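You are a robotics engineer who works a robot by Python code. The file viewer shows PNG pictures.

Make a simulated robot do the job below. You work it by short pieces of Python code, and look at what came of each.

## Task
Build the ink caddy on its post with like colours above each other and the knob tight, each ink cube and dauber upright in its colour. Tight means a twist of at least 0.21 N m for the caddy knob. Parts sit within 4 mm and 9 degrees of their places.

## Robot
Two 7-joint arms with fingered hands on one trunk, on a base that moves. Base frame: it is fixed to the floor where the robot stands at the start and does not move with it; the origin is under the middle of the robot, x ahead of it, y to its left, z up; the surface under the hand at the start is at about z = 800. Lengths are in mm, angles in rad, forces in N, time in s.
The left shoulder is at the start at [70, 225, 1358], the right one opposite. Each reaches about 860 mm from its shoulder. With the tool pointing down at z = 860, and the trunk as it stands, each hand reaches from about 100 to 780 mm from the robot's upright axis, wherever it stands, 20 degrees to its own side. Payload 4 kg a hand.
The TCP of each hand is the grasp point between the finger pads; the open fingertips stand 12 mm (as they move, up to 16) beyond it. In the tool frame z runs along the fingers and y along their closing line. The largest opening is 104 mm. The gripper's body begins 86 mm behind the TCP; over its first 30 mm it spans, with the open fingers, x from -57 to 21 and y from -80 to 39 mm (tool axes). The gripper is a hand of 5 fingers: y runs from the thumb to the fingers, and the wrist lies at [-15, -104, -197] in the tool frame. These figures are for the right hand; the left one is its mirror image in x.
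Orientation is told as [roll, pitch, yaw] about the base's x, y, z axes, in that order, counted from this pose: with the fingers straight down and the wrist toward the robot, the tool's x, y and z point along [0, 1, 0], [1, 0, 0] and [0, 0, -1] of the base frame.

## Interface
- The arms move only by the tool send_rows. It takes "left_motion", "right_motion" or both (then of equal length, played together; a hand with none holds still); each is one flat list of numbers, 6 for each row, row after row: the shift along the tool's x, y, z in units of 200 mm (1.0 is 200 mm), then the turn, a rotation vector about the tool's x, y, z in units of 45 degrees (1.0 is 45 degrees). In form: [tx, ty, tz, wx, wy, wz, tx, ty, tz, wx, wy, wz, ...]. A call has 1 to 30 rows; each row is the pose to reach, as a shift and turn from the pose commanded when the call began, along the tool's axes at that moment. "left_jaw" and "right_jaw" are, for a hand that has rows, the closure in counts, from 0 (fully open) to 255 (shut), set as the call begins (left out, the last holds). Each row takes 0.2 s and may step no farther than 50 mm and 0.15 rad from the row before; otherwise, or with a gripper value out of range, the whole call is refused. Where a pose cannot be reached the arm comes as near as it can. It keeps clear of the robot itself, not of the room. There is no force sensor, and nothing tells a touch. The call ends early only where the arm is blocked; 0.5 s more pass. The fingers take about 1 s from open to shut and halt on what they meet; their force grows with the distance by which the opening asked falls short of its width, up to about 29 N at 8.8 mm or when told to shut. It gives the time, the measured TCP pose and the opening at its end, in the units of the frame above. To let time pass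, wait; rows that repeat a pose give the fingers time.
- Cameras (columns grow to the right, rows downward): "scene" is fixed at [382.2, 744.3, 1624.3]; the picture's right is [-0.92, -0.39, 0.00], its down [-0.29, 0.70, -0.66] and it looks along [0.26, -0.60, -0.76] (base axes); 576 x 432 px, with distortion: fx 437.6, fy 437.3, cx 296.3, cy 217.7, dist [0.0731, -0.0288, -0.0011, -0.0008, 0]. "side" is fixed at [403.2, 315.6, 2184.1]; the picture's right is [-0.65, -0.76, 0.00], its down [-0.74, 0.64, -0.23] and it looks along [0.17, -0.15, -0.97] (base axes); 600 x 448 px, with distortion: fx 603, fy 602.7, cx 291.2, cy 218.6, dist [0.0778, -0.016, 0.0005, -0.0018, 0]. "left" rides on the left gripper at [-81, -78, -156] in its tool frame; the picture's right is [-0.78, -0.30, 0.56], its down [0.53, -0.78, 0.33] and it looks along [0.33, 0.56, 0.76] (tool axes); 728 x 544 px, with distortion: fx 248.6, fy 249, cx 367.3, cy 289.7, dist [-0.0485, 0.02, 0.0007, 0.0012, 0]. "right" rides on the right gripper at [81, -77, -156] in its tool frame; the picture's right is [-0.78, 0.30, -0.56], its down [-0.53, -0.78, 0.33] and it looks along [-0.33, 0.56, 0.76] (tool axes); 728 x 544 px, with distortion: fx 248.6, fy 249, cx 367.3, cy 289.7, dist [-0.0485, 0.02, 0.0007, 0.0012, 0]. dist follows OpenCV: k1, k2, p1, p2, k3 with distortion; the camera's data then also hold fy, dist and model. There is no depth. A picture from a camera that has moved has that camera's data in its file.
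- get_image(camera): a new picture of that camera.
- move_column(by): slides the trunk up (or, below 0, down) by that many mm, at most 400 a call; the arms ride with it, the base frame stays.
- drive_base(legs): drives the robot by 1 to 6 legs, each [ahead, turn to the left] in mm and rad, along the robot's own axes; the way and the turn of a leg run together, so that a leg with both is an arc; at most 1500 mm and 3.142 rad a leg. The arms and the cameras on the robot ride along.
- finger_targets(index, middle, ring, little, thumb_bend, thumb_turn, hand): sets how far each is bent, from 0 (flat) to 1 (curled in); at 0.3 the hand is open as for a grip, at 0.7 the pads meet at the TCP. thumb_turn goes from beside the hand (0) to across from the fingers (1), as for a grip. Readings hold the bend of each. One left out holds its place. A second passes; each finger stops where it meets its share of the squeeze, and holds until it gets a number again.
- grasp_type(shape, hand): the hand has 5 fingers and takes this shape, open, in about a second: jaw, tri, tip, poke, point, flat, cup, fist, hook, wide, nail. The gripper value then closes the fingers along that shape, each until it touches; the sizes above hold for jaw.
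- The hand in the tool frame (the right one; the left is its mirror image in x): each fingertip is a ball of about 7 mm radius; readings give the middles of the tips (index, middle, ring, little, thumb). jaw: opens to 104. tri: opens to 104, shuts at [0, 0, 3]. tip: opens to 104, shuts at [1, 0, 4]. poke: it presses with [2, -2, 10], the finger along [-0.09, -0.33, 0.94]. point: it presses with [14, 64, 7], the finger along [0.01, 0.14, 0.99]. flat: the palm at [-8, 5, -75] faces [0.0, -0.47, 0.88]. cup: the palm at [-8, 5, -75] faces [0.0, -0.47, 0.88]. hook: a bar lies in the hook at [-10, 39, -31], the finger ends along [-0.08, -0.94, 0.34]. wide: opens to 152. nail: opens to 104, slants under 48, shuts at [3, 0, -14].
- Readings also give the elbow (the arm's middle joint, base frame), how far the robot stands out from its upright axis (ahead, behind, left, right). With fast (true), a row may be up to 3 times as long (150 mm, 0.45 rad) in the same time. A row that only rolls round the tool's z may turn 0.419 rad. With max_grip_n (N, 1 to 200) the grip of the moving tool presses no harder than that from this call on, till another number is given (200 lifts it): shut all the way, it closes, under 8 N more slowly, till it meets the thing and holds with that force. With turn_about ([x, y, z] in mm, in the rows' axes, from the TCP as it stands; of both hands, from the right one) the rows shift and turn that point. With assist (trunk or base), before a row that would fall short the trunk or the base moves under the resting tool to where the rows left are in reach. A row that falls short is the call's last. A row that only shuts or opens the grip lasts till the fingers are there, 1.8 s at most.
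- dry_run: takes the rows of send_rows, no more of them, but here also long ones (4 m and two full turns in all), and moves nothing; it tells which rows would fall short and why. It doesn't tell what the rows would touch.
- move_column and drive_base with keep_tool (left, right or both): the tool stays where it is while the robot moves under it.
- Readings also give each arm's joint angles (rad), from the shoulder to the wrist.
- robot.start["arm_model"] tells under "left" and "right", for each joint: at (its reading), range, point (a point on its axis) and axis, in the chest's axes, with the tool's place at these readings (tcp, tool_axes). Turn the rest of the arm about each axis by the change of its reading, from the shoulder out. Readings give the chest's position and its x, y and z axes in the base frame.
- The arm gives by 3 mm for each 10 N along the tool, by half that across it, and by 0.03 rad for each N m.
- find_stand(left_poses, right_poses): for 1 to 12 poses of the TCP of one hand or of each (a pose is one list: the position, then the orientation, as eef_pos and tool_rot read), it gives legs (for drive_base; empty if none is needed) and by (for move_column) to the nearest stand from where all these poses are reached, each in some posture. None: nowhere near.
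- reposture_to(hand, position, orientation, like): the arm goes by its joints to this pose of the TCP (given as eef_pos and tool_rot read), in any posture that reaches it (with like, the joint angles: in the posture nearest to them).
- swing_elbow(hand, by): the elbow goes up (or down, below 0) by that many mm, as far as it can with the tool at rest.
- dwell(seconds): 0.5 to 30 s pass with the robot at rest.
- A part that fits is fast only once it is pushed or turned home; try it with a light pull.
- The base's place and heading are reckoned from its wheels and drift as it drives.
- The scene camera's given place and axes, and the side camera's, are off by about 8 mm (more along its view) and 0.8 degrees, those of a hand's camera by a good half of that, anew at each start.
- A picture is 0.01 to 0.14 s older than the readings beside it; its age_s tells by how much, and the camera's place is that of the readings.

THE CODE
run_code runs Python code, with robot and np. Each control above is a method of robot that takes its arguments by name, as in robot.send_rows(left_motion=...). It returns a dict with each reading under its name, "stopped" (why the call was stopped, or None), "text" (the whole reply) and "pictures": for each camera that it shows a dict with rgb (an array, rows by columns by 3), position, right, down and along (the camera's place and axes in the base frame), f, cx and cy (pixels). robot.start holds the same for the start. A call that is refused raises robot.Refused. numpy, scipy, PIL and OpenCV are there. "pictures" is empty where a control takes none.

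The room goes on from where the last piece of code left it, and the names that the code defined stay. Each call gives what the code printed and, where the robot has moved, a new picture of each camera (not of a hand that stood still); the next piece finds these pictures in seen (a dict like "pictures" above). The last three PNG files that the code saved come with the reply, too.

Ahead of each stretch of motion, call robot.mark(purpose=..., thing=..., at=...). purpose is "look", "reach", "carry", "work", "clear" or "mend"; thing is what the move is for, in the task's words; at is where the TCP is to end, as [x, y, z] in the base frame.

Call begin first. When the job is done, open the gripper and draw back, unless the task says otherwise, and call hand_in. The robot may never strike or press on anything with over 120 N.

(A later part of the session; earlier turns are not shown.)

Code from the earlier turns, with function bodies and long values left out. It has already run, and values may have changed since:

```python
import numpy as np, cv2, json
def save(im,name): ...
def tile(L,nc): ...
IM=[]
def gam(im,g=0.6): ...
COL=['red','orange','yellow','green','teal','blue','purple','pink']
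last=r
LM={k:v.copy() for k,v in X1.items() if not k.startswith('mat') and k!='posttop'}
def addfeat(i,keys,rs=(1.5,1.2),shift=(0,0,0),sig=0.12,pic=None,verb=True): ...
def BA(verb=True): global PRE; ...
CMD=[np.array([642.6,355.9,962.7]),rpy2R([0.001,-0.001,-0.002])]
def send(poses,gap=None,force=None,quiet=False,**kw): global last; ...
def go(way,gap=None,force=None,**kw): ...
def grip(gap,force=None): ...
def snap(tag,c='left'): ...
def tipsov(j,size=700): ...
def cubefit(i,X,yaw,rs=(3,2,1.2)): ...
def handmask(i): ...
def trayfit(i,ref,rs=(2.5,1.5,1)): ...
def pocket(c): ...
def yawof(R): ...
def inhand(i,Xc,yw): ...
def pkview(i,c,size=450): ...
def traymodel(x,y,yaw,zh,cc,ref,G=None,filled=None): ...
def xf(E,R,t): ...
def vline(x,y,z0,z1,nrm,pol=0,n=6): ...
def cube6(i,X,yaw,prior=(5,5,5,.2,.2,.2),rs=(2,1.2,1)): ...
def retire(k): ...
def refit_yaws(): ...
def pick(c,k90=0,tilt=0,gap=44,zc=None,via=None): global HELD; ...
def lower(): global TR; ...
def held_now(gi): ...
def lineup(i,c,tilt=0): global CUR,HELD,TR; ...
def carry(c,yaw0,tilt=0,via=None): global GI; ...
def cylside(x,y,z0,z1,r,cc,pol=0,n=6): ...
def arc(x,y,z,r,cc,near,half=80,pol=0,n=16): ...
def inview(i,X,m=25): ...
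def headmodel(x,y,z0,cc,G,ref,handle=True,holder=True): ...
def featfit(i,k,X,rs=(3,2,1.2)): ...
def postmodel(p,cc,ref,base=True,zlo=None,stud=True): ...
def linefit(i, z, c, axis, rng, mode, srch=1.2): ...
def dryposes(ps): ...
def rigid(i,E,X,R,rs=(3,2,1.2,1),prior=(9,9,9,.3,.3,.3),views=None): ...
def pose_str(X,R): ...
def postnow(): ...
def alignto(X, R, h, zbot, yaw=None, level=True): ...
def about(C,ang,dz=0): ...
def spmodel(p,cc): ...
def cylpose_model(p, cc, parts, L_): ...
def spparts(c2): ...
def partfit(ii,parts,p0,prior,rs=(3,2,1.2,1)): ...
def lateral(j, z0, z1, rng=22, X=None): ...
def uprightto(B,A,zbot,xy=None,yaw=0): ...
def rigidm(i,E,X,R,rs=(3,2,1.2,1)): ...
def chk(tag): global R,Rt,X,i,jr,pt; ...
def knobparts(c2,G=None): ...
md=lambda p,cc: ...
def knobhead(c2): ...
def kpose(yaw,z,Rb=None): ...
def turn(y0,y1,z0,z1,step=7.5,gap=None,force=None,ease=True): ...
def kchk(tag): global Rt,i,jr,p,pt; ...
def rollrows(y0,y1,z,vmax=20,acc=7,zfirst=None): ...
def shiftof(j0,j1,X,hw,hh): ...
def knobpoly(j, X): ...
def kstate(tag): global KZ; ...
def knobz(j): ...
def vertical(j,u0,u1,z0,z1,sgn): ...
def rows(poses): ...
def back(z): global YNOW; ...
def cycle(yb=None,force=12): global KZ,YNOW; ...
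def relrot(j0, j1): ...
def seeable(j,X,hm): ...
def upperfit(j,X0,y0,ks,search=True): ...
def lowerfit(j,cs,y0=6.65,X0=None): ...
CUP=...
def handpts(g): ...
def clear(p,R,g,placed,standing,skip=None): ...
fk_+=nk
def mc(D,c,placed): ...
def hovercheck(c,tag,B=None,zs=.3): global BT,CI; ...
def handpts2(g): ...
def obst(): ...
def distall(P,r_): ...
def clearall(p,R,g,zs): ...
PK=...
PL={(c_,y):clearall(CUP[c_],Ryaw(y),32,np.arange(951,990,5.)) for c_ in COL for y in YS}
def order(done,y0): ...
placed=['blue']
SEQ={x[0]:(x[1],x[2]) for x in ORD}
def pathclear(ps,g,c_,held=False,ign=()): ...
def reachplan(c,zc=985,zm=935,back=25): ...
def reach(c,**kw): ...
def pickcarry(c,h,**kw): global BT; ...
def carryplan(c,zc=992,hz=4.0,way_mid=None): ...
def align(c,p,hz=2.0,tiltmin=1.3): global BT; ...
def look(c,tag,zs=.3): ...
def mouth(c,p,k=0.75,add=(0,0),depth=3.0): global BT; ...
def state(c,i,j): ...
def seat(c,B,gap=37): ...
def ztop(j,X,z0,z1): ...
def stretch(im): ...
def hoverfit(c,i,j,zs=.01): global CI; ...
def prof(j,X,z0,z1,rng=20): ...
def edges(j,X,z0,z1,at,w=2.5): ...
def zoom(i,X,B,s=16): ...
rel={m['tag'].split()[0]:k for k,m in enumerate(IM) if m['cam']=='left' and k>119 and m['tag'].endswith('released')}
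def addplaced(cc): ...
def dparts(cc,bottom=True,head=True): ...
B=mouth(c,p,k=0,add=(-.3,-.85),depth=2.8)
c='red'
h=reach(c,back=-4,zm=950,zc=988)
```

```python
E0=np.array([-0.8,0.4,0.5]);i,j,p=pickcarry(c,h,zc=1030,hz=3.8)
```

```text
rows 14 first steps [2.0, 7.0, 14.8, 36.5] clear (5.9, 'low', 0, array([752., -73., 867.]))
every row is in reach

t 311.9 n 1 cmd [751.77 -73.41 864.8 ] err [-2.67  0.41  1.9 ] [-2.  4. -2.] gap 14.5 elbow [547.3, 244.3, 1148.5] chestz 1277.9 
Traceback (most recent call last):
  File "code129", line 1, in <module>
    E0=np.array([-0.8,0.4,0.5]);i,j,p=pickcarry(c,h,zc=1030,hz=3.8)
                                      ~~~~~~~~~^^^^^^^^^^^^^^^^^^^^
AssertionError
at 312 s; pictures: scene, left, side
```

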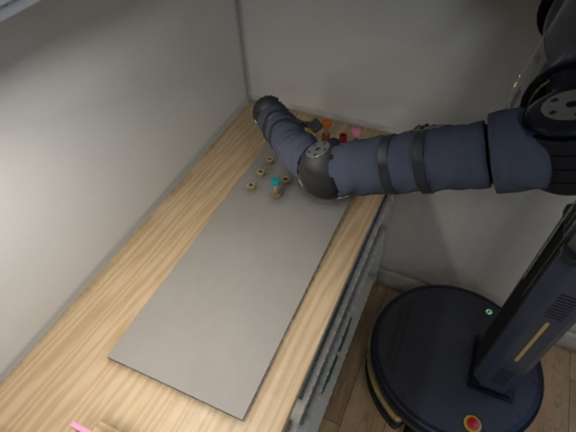

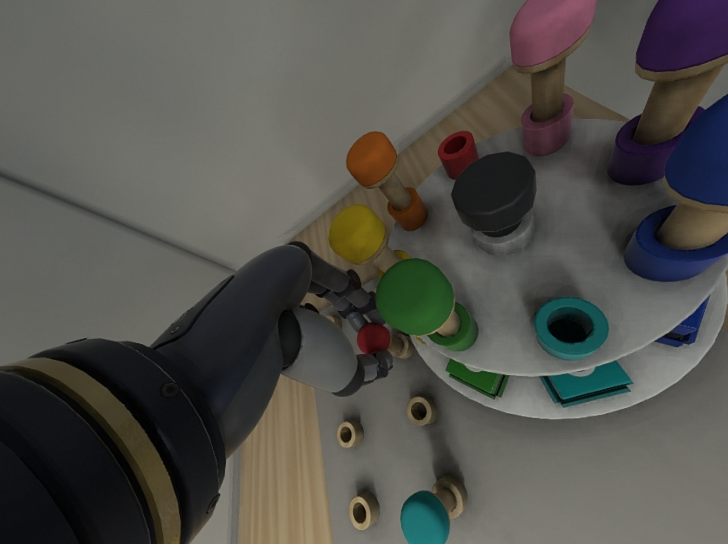

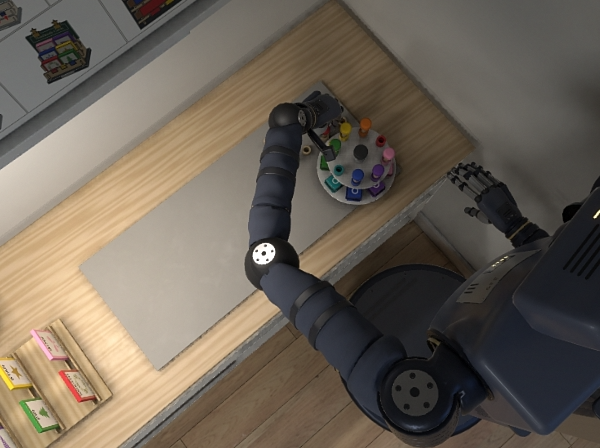

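```python
i=snap('gripped red');addfeat(i,fk_,verb=False);BA(False)
p_,inl,med,Ps=featfit(i,'d_'+c,LM['d_'+c],rs=(3,2,1.2));pt,Rt=IM[i]['T'];print('head in tool',Rt.T@(np.r_[p_[:2],861.2]-pt),p_-LM['d_'+c][:2],inl,last['left_fingertips'],last['left_bend'])
ks=[k for k,m in enumerate(IM) if m['cam']=='left' and k>119 and m['tag'].startswith('gripped')]
save(tile([gam(cv2.resize(IM[k]['pic']['rgb'][285:385,325:425],None,fx=3.6,fy=3.6,interpolation=cv2.INTER_CUBIC),.6) for k in ks],4),'a.png')
for k in ks: print(IM[k]['tag'],IM[k]['r'].get('left_finger_gap') if isinstance(IM[k]['r'],dict) else None)
```

```text
head in tool [ 1.52 -1.28  5.07] [1.25 1.42] 0.8260869565217391 [[-9.2, 12.0, 5.2], [8.2, 15.0, 3.8], [25.2, -6.7, -57.9], [36.0, -7.5, -62.9], [-0.1, -18.5, 2.9]] [0.64, 0.64, 0.96, 0.97, 0.62, 1.0]
gripped blue 19.8
gripped green 19.6
gripped purple 17.2
gripped yellow 17.1
gripped pink 17.6
gripped orange 16.2
gripped red 14.5
at 312 s; pictures: a.png
```

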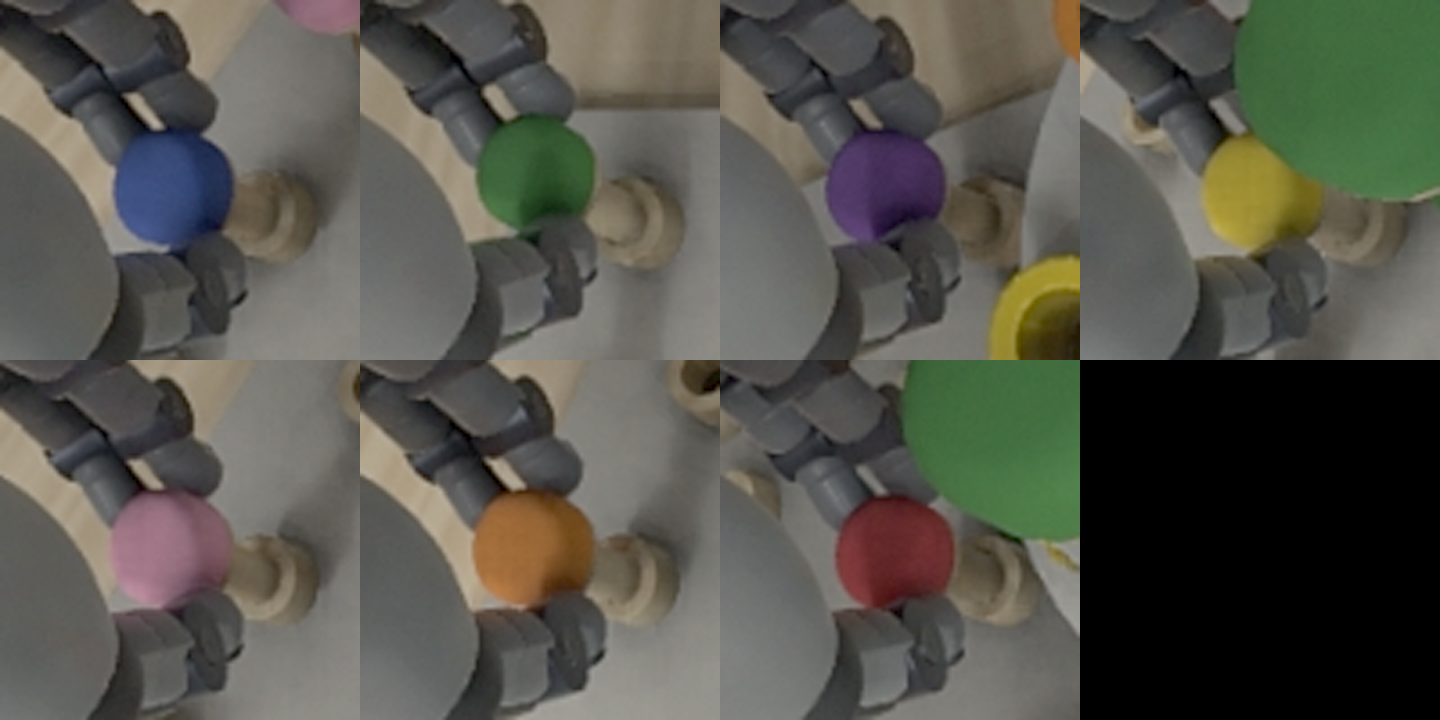

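```python
BT=np.array([1.0,-.3,59.2]);ps,H,R=carryplan(c,zc=1030,hz=3.8)
print('without the low tray',pathclear(ps,22,c,True,ign=('low',)))
robot.mark(purpose='carry',thing=c+' dauber',at=(H-[0,0,22]).round(1).tolist());send(ps)
i,j,p=look(c,'over cup',zs=.01);save(zoom(i,LM['u_N'+c],p[:3]),'b.png')
```

```text
rows 14 first steps [2.0, 7.0, 14.8, 36.6] clear (5.9, 'low', 0, array([752., -73., 867.]))
without the low tray (11.6, 'head yellow', 7, array([ 710.,  -95., 1030.]))
t 315.1 n 14 cmd [ 636.87 -134.12  974.62] err [-1.47 -1.58  0.68] [-5.  6.  1.] gap 14.0 elbow [565.5, 268.0, 1224.9] chestz 1280.4 
bottom [ 638.77 -133.58  916.23] tilt [-1.19 -0.15] (0.85, 0.12) in tool [ 3.5  -0.39 59.19] off [ 1.71 -0.24  4.11] arm err [-1.25  0.09  0.82]
cup in this picture [ 0.27 -0.21] 0.94 off [ 1.44 -0.03]
right 0.63 7.92 pred 0.3 bottom z by right 916.1
at 315 s; pictures: scene, left, side, a.png, b.png
```

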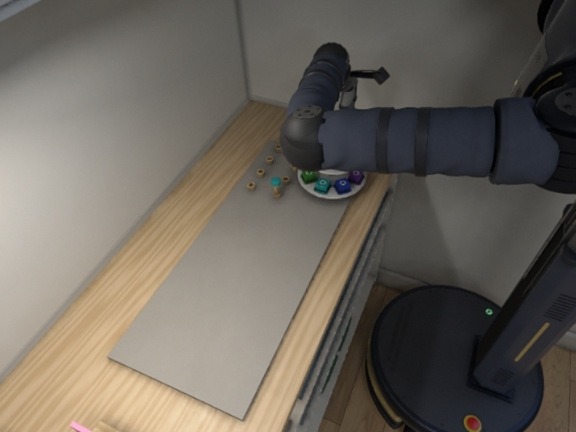

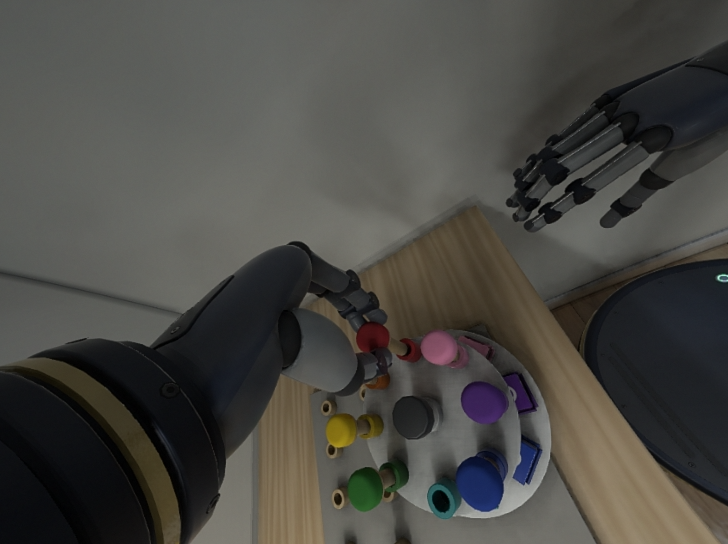

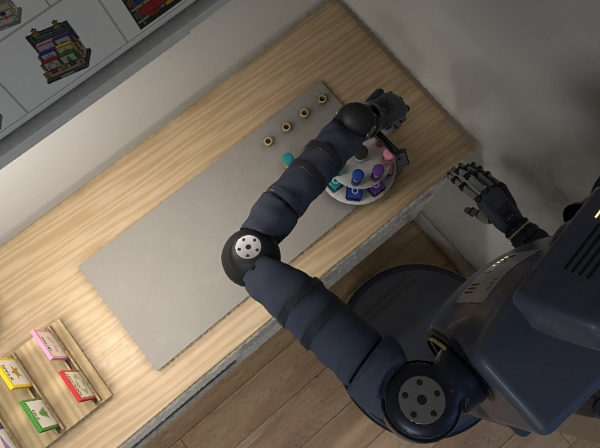

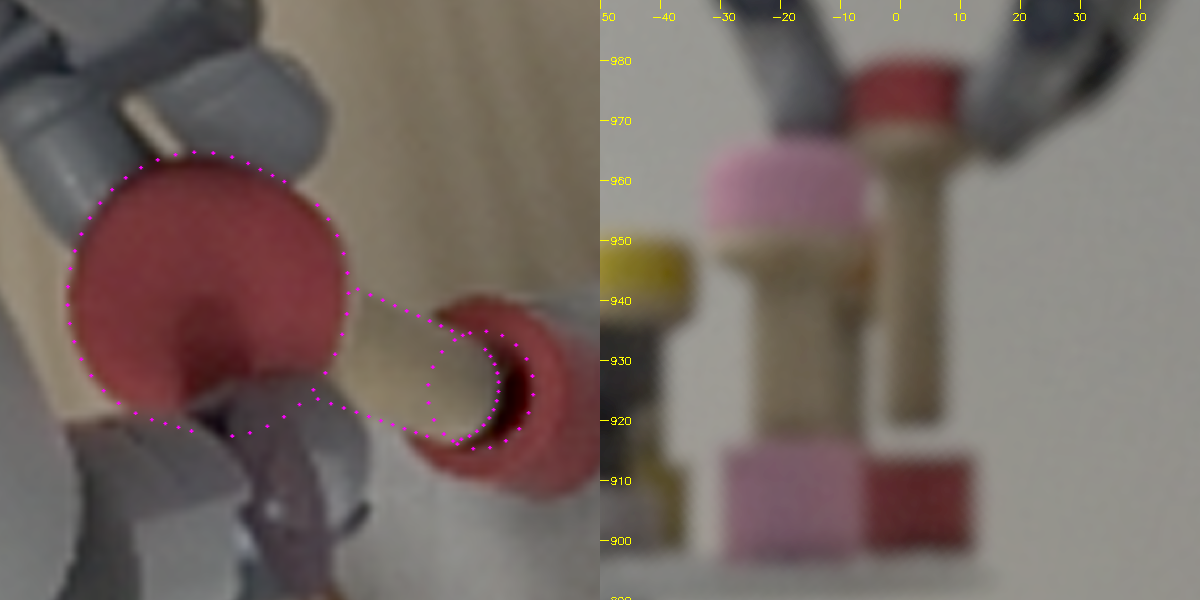

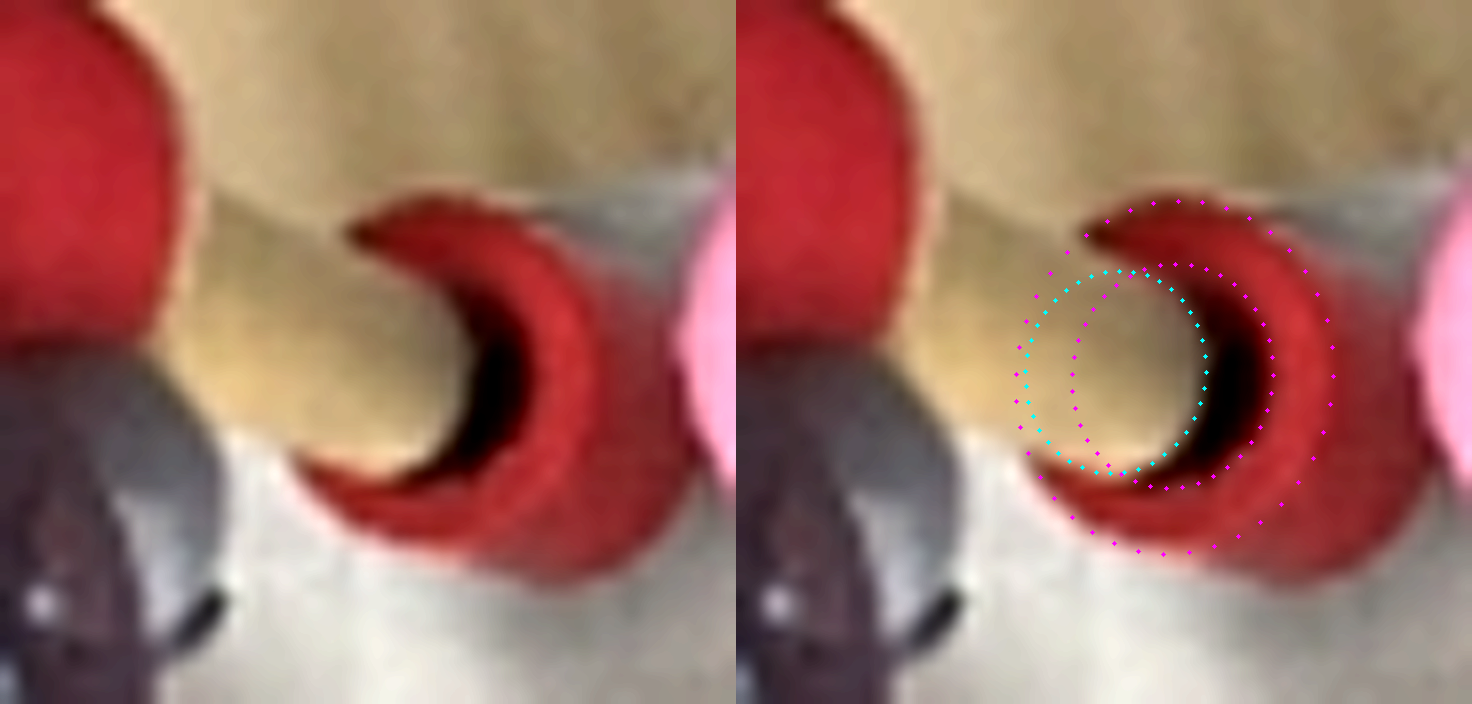

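```python
B=mouth(c,p,k=0,add=(-1.55,-.15),depth=2.8);print(ztop(len(IM)-1,LM['u_N'+c],966,982)-64.3)
```

```text
t 316.2 n 4 cmd [ 635.32 -134.27  967.7 ] err [-3.32 -0.53  1.5 ] [-6.  6.  1.] gap 14.0 elbow [567.5, 269.5, 1222.1] chestz 1280.4 
arm err [-1.53  0.25  1.87] bottom by grip [-0.11 -0.24 -1.75] head shift in hand [ 0.11  0.01 -0.  ] 0.78 head off cup [-1.13 -0.37]
910.2127399946564
at 316 s; pictures: scene, left, side, a.png
```

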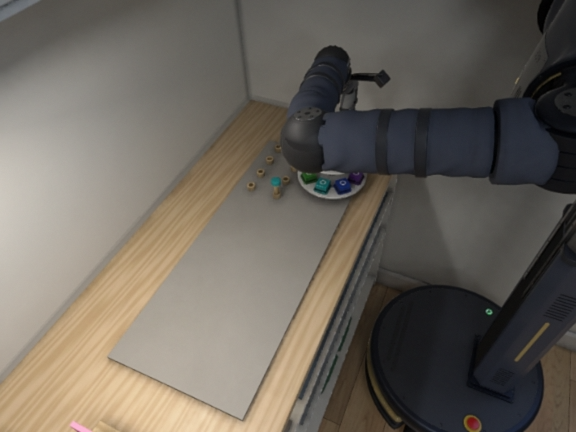

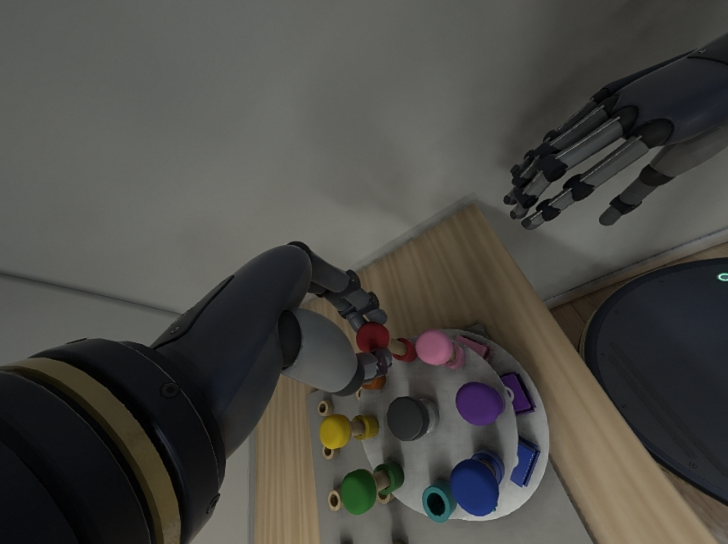

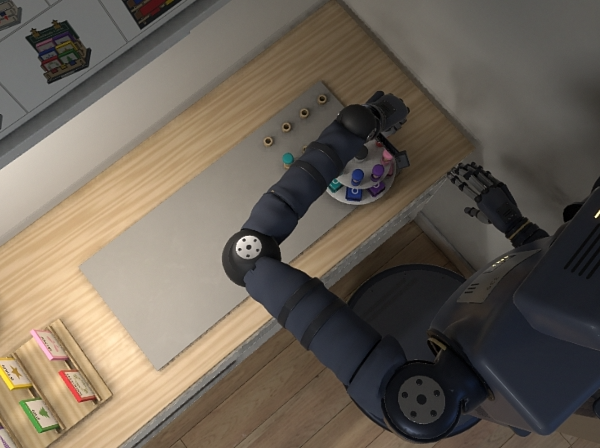

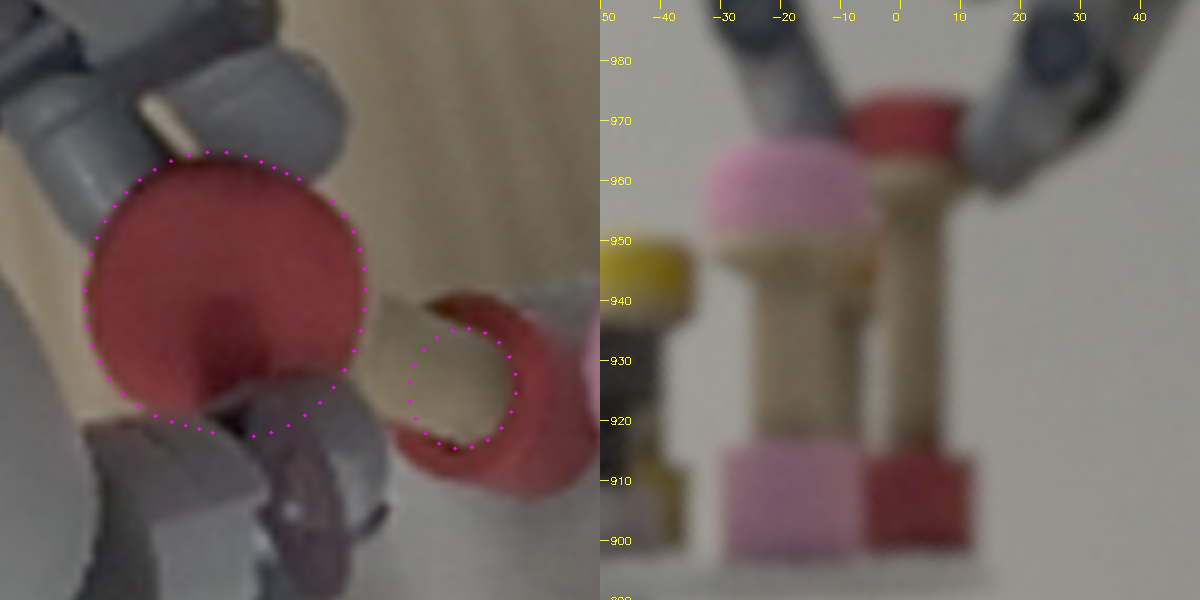

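```python
seat(c,B+[-.5,0,0],gap=36);rel[c]=max(k for k,m in enumerate(IM) if m['cam']=='left');addplaced(c);print(ztop(len(IM)-1,LM['u_N'+c],950,966)-64.3)
SEQ['teal']=(-88,-95)
for bk in(10,30): ps,T,R=reachplan('teal',back=bk,zm=940,zc=988);dryposes(ps)
```

```text
t 317.6 n 6 cmd [ 635.69 -134.13  951.04] err [-2.59  0.03  2.26] [-7.  5.  1.] gap 14.4 elbow [566.3, 266.1, 1215.4] chestz 1276.3 
arm err [-0.74  0.65  2.76] bottom by grip [  1.09   0.21 -17.52] head shift in hand [ 0.18  0.09 -0.  ] 0.76 head off cup [0.13 0.09]
t 319.1 n 1 cmd [ 635.69 -134.13  951.04] err [-2.29  0.73  0.86] [-5.  6. -1.] gap 36.9 elbow [564.8, 265.9, 1211.7] chestz 1276.2 
stands [ 637.1  -133.51  894.63] (0.96, 0.05) tilt [0.19 0.13]
d_Pred [199]
894.303564874833
rows 13 clear (15.1, 'head pink', 0, array([ 636., -134.,  959.]))
every row is in reach

rows 13 clear (14.6, 'head red', 2, array([ 651., -112.,  987.]))
every row is in reach
at 319 s; pictures: scene, left, side, a.png
```

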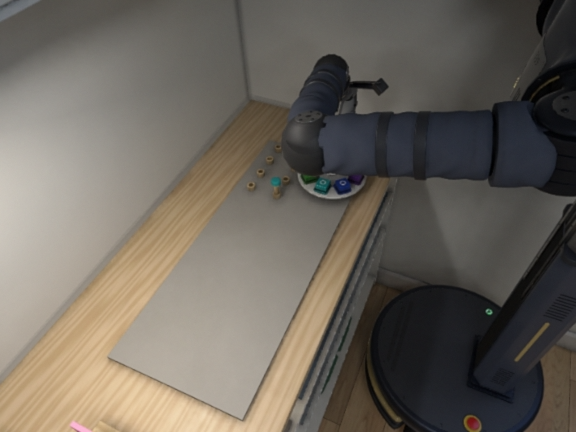

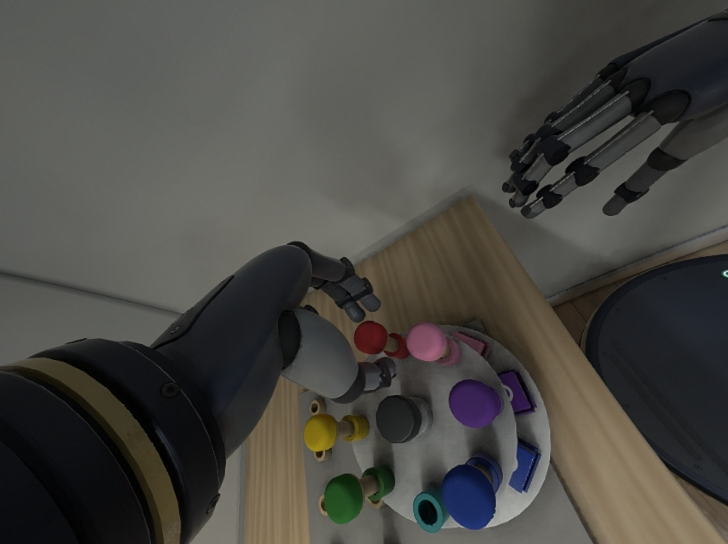

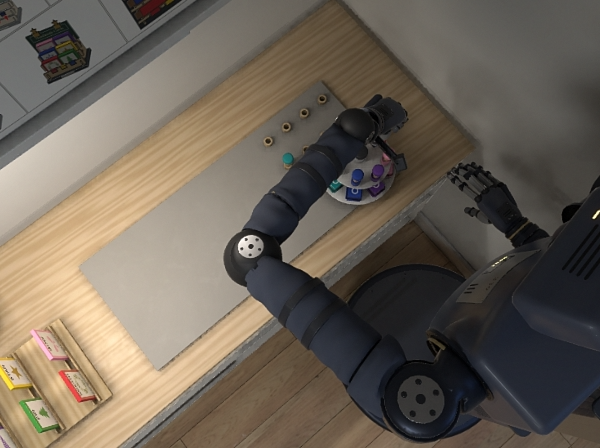

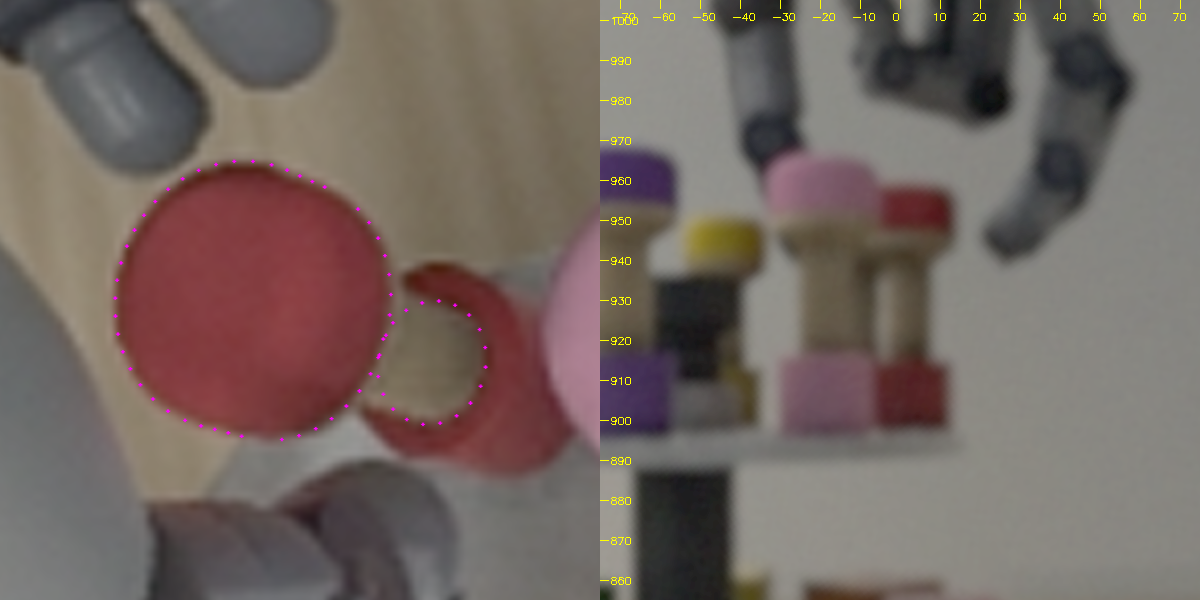

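```python
c='teal';EP=np.array([-.9,0.6,0.6]);h=reach(c,back=12,zm=940,zc=990)
```

```text
rows 13 clear (15.1, 'head pink', 0, array([ 636., -134.,  959.]))
every row is in reach

t 322.1 n 13 cmd [753.83  38.07 864.2 ] err [-1.43  0.13 -0.  ] [-5.  5. -1.] gap 38.1 elbow [535.0, 325.4, 1155.6] chestz 1278.3 
201 u_Nteal(0.9,0.2) d_Pgreen(0.7,0.1) d_Porange(0.5,-0.3) d_Pred(0.1,-1.5)
head in tool [ 0.42 -1.63  2.93] 0.96 0.08 moved [-0.4   0.19] tool [752.38  38.03 864.14] arm err [-1.45 -0.04 -0.06] joints [1.161, 0.387, -1.539, 1.087, 1.878, -0.894, -1.082]
at 322 s; pictures: scene, left, side, a.png
```

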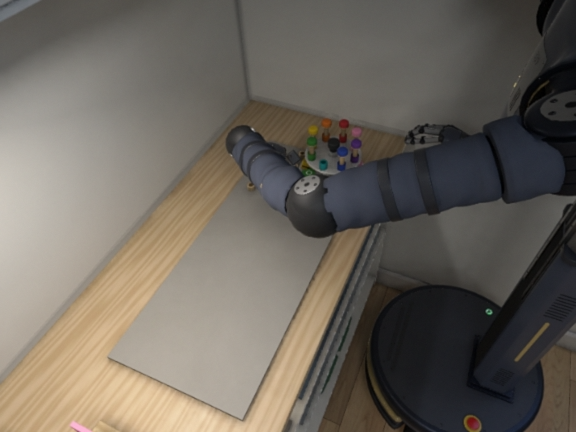

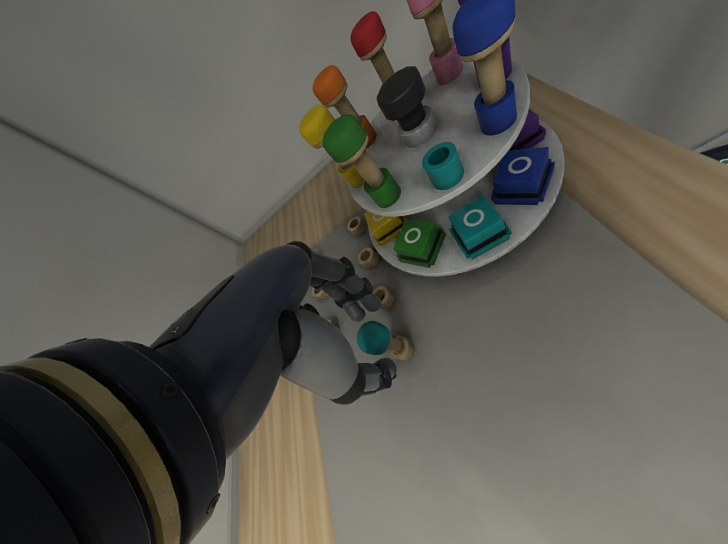

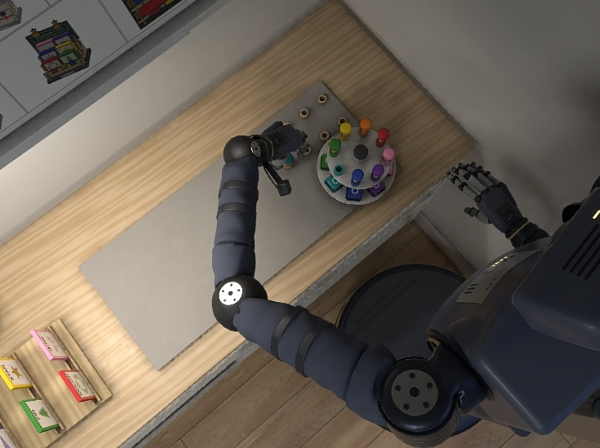

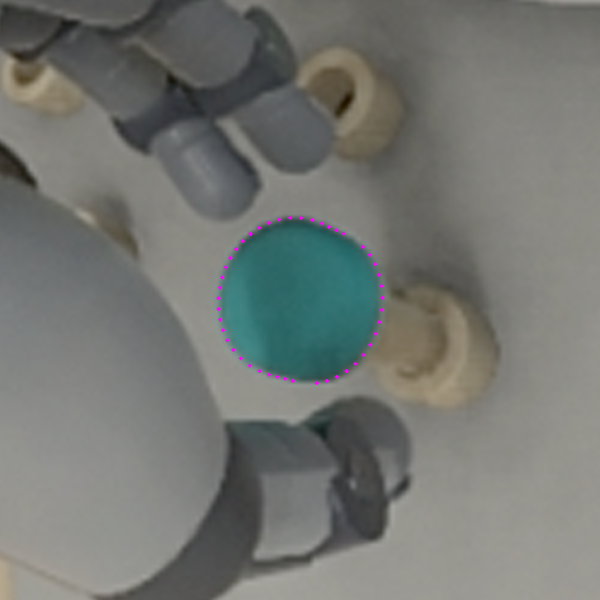

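```python
BT=np.array([.8,-.5,h[2]+54.2]);E0=np.array([-1.1,0.3,0.6]);ps,H,R=carryplan(c,zc=990,hz=3.8)
assert pathclear(ps,22,c,True)[0]>8 and dryposes(ps+[(H-[0,0,24],R)])
r=grip(0,10);assert 13<r['left_finger_gap']<24
i=snap('gripped '+c)
robot.mark(purpose='carry',thing=c+' dauber',at=(H-[0,0,22]).round(1).tolist());send(ps)
i,j,p=look(c,'over cup',zs=.01);save(zoom(i,LM['u_N'+c],p[:3]),'b.png')
```

```text
rows 12 first steps [2.0, 7.0, 14.6, 35.9] clear (15.7, 'head green', 11, array([648., -19., 973.]))
every row is in reach

t 323.4 n 1 cmd [753.83  38.07 864.2 ] err [-1.63 -0.17  0.2 ] [-5.  5. -1.] gap 18.0 elbow [535.0, 325.4, 1155.6] chestz 1278.3 
t 326.2 n 12 cmd [648.13 -18.56 972.55] err [-2.43  1.06 -1.15] [3. 1. 1.] gap 18.3 elbow [537.6, 360.0, 1214.7] chestz 1280.0 
bottom [646.23 -16.83 915.11] tilt [ 1.86 -2.95] (0.81, 0.2) in tool [-0.21 -0.8  57.12] off [-1.64  0.99  2.92] arm err [-1.63  0.79 -0.31]
cup in this picture [-0.7   0.58] 0.53 off [-0.93  0.41]
right -0.94 21.67 pred 0.47 bottom z by right 915.0
at 326 s; pictures: scene, left, side, a.png, b.png
```

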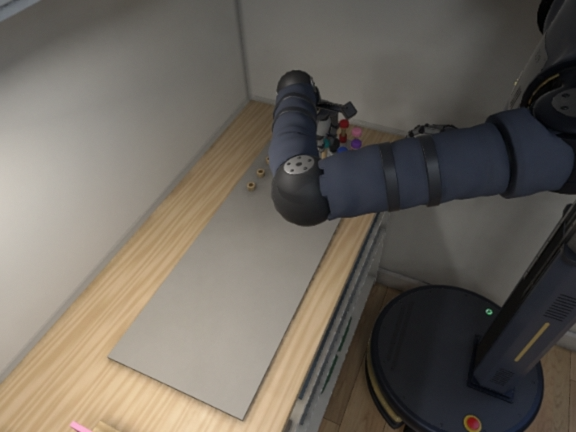

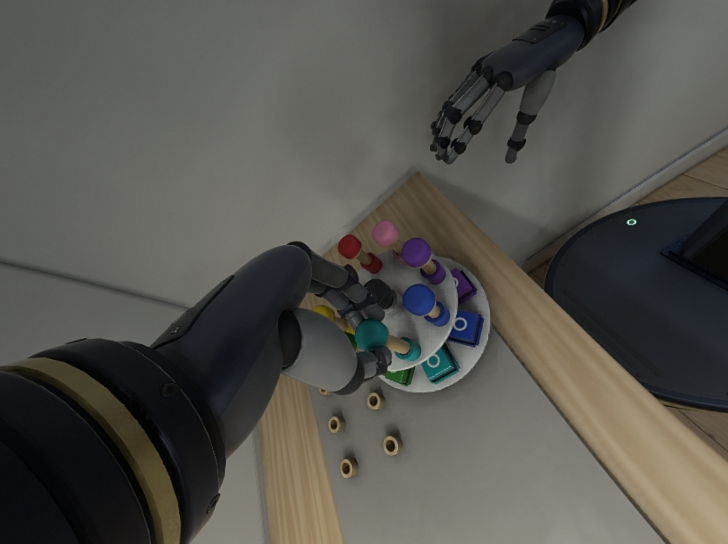

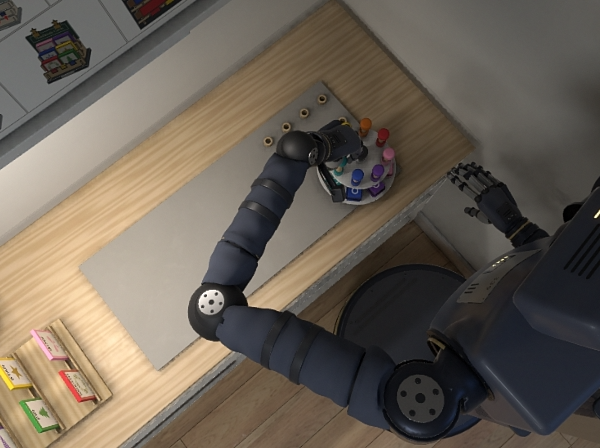

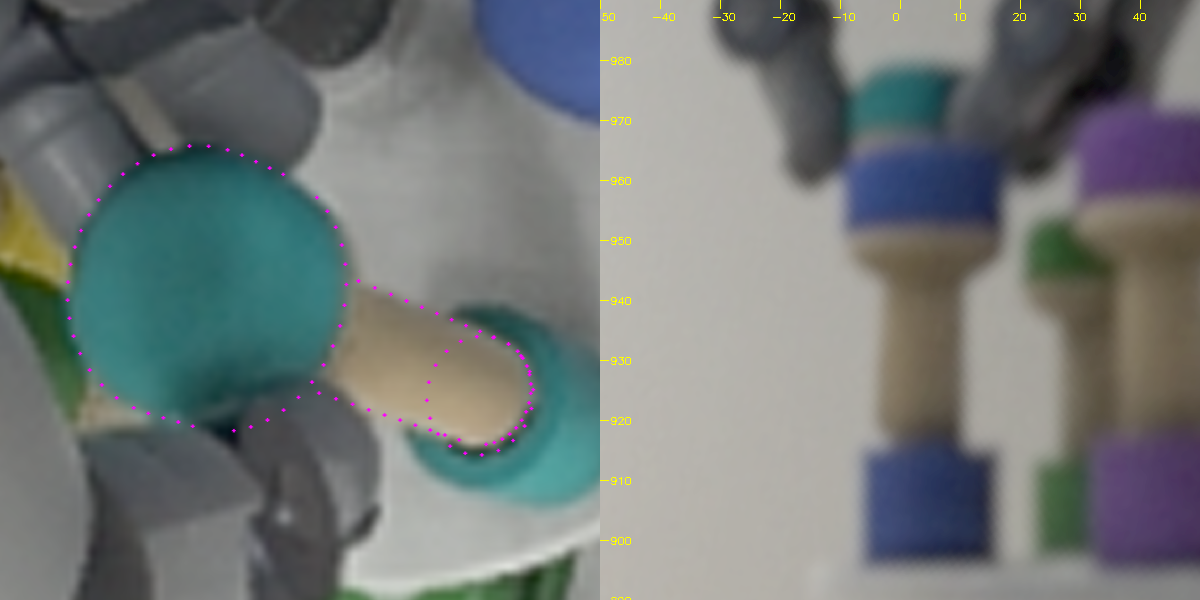

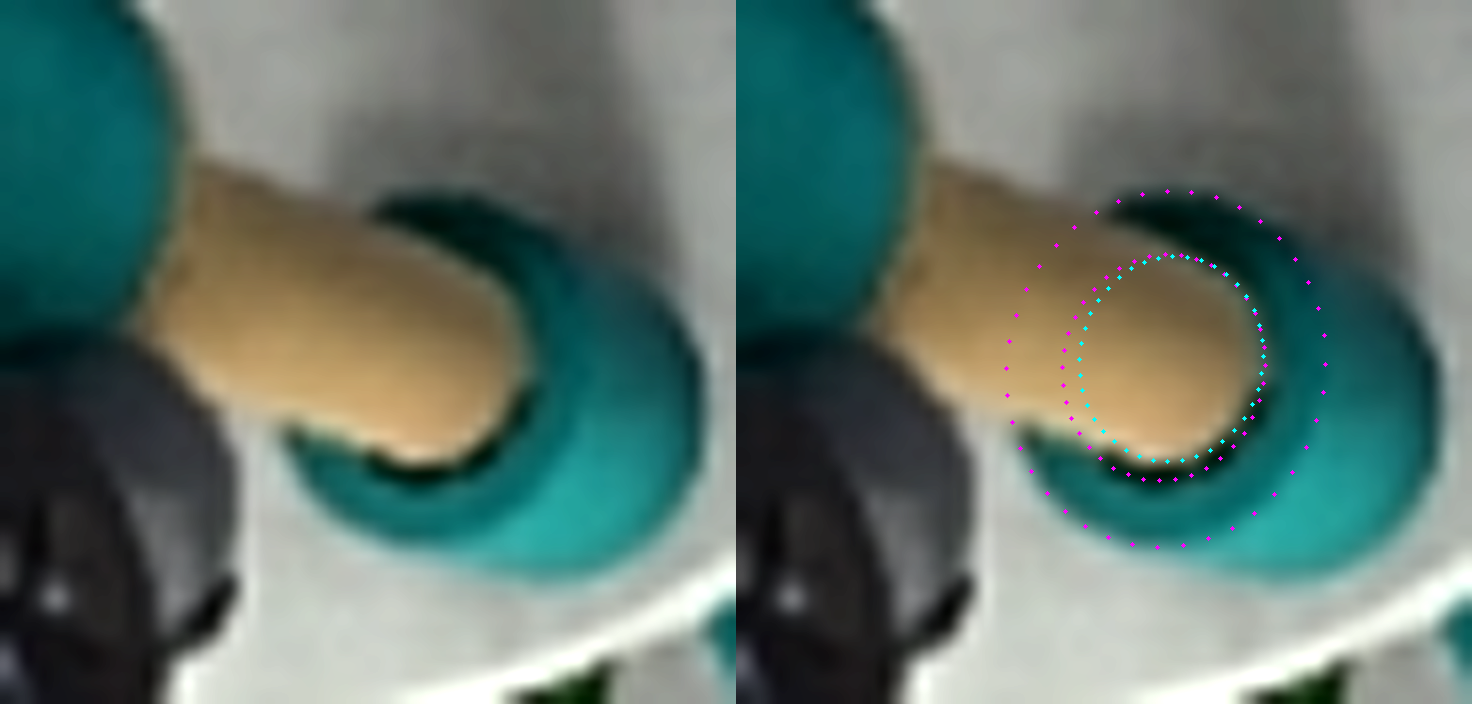

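```python
for cc in COL: print(cc,(LM['u_N'+cc]-CUP[cc]).round(2),end='; ')
T=align(c,p,hz=2.8);print(T[0]-CMD[0]);go([T],vmax=4,acc=3,wmax=.035)
i,j,p=look(c,'aligned',zs=.01);pt,Rt=IM[i]['T'];print('by grip',pt+Rt@BT-LM['u_N'+c]);save(zoom(i,LM['u_N'+c],p[:3]),'b.png')
```

```text
red [-0.12  0.13 -0.12]; orange [-0.22  0.34 -0.17]; yellow [-0.45  0.37 -0.2 ]; green [-0.36  0.31 -0.15]; teal [-1.    0.13 -0.  ]; blue [-0.58  0.05 -0.15]; purple [-0.53 -0.08  0.05]; pink [-0.26 -0.13 -0.25]; [-0.21  1.95 -0.17]
t 327.2 n 3 cmd [647.92 -16.62 972.38] err [-2.12 -0.18  0.02] [-2.  1. -1.] gap 18.3 elbow [531.6, 374.2, 1206.2] chestz 1280.0 
bottom [648.01 -18.02 915.83] tilt [-0.01  0.08] (0.81, 0.12) in tool [-0.34 -0.95 57.  ] off [ 0.14 -0.19  3.57] arm err [-1.45  0.69  0.39]
cup in this picture [ 0.14 -0.1 ] 0.94 off [ 0.   -0.09]
right -0.58 22.3 pred 0.18 bottom z by right 915.7
by grip [ 0.27 -0.36  3.46]
at 327 s; pictures: scene, left, side, a.png, b.png
```

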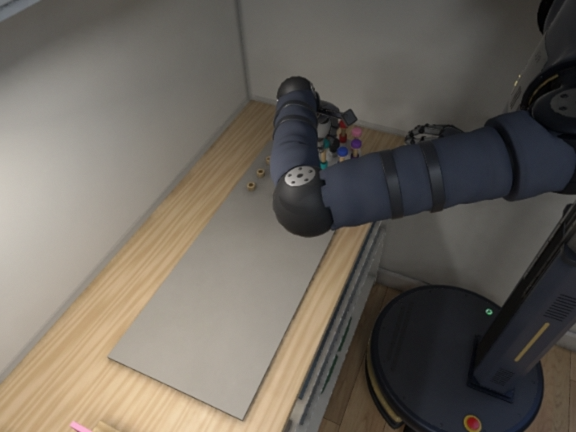

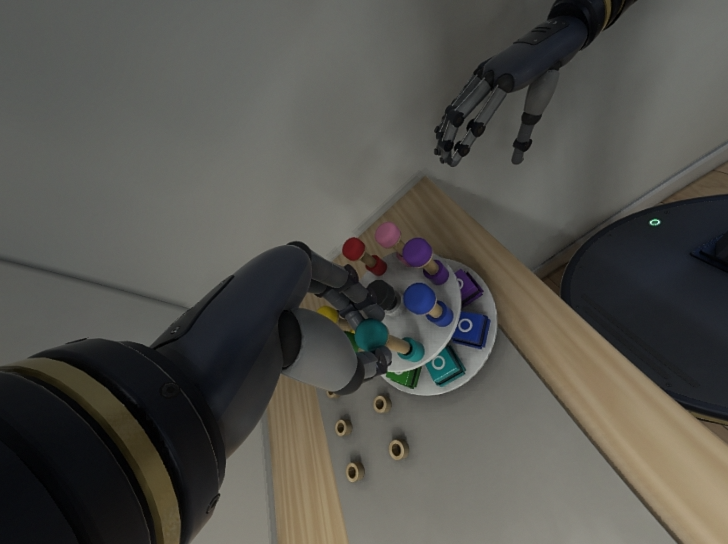

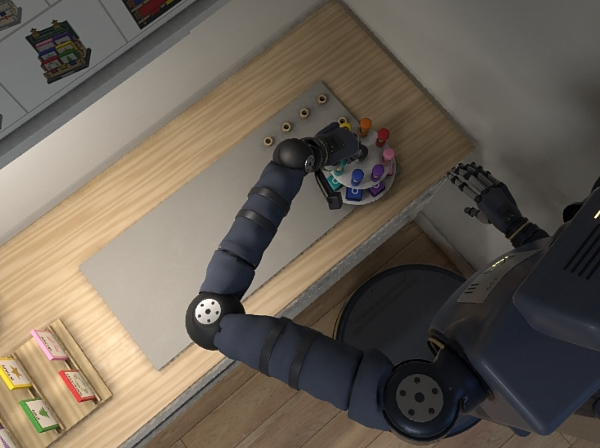

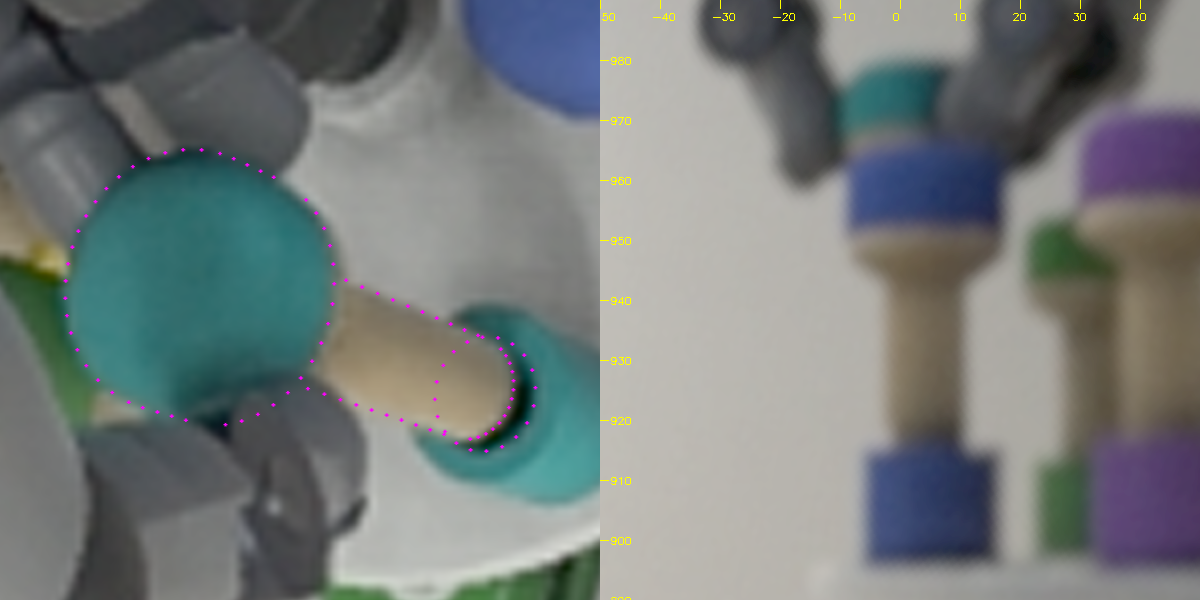

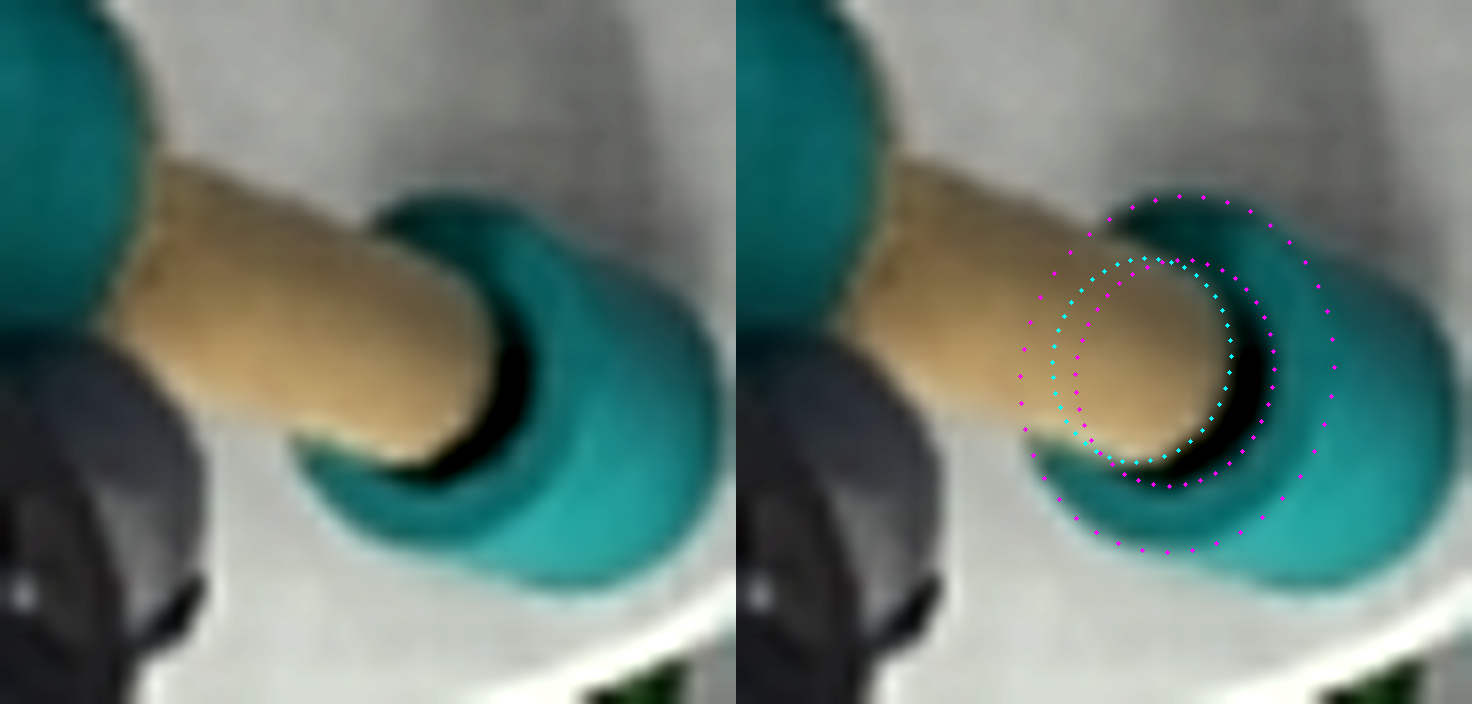

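```python
B=mouth(c,p,k=0,add=(0,.1),depth=3.0);print(ztop(len(IM)-1,LM['u_N'+c],968,982)-64.3)
```

```text
t 328.3 n 4 cmd [647.92 -16.52 965.81] err [-0.92  1.02 -0.71] [-1.  2. -1.] gap 18.3 elbow [534.6, 373.1, 1204.6] chestz 1280.0 
arm err [-1.55  1.02 -0.35] bottom by grip [-0.03  0.3  -3.76] head shift in hand [ 0.03 -0.01  0.  ] 0.72 head off cup [0.05 0.32]
908.1867340537151
at 328 s; pictures: scene, left, side, a.png
```

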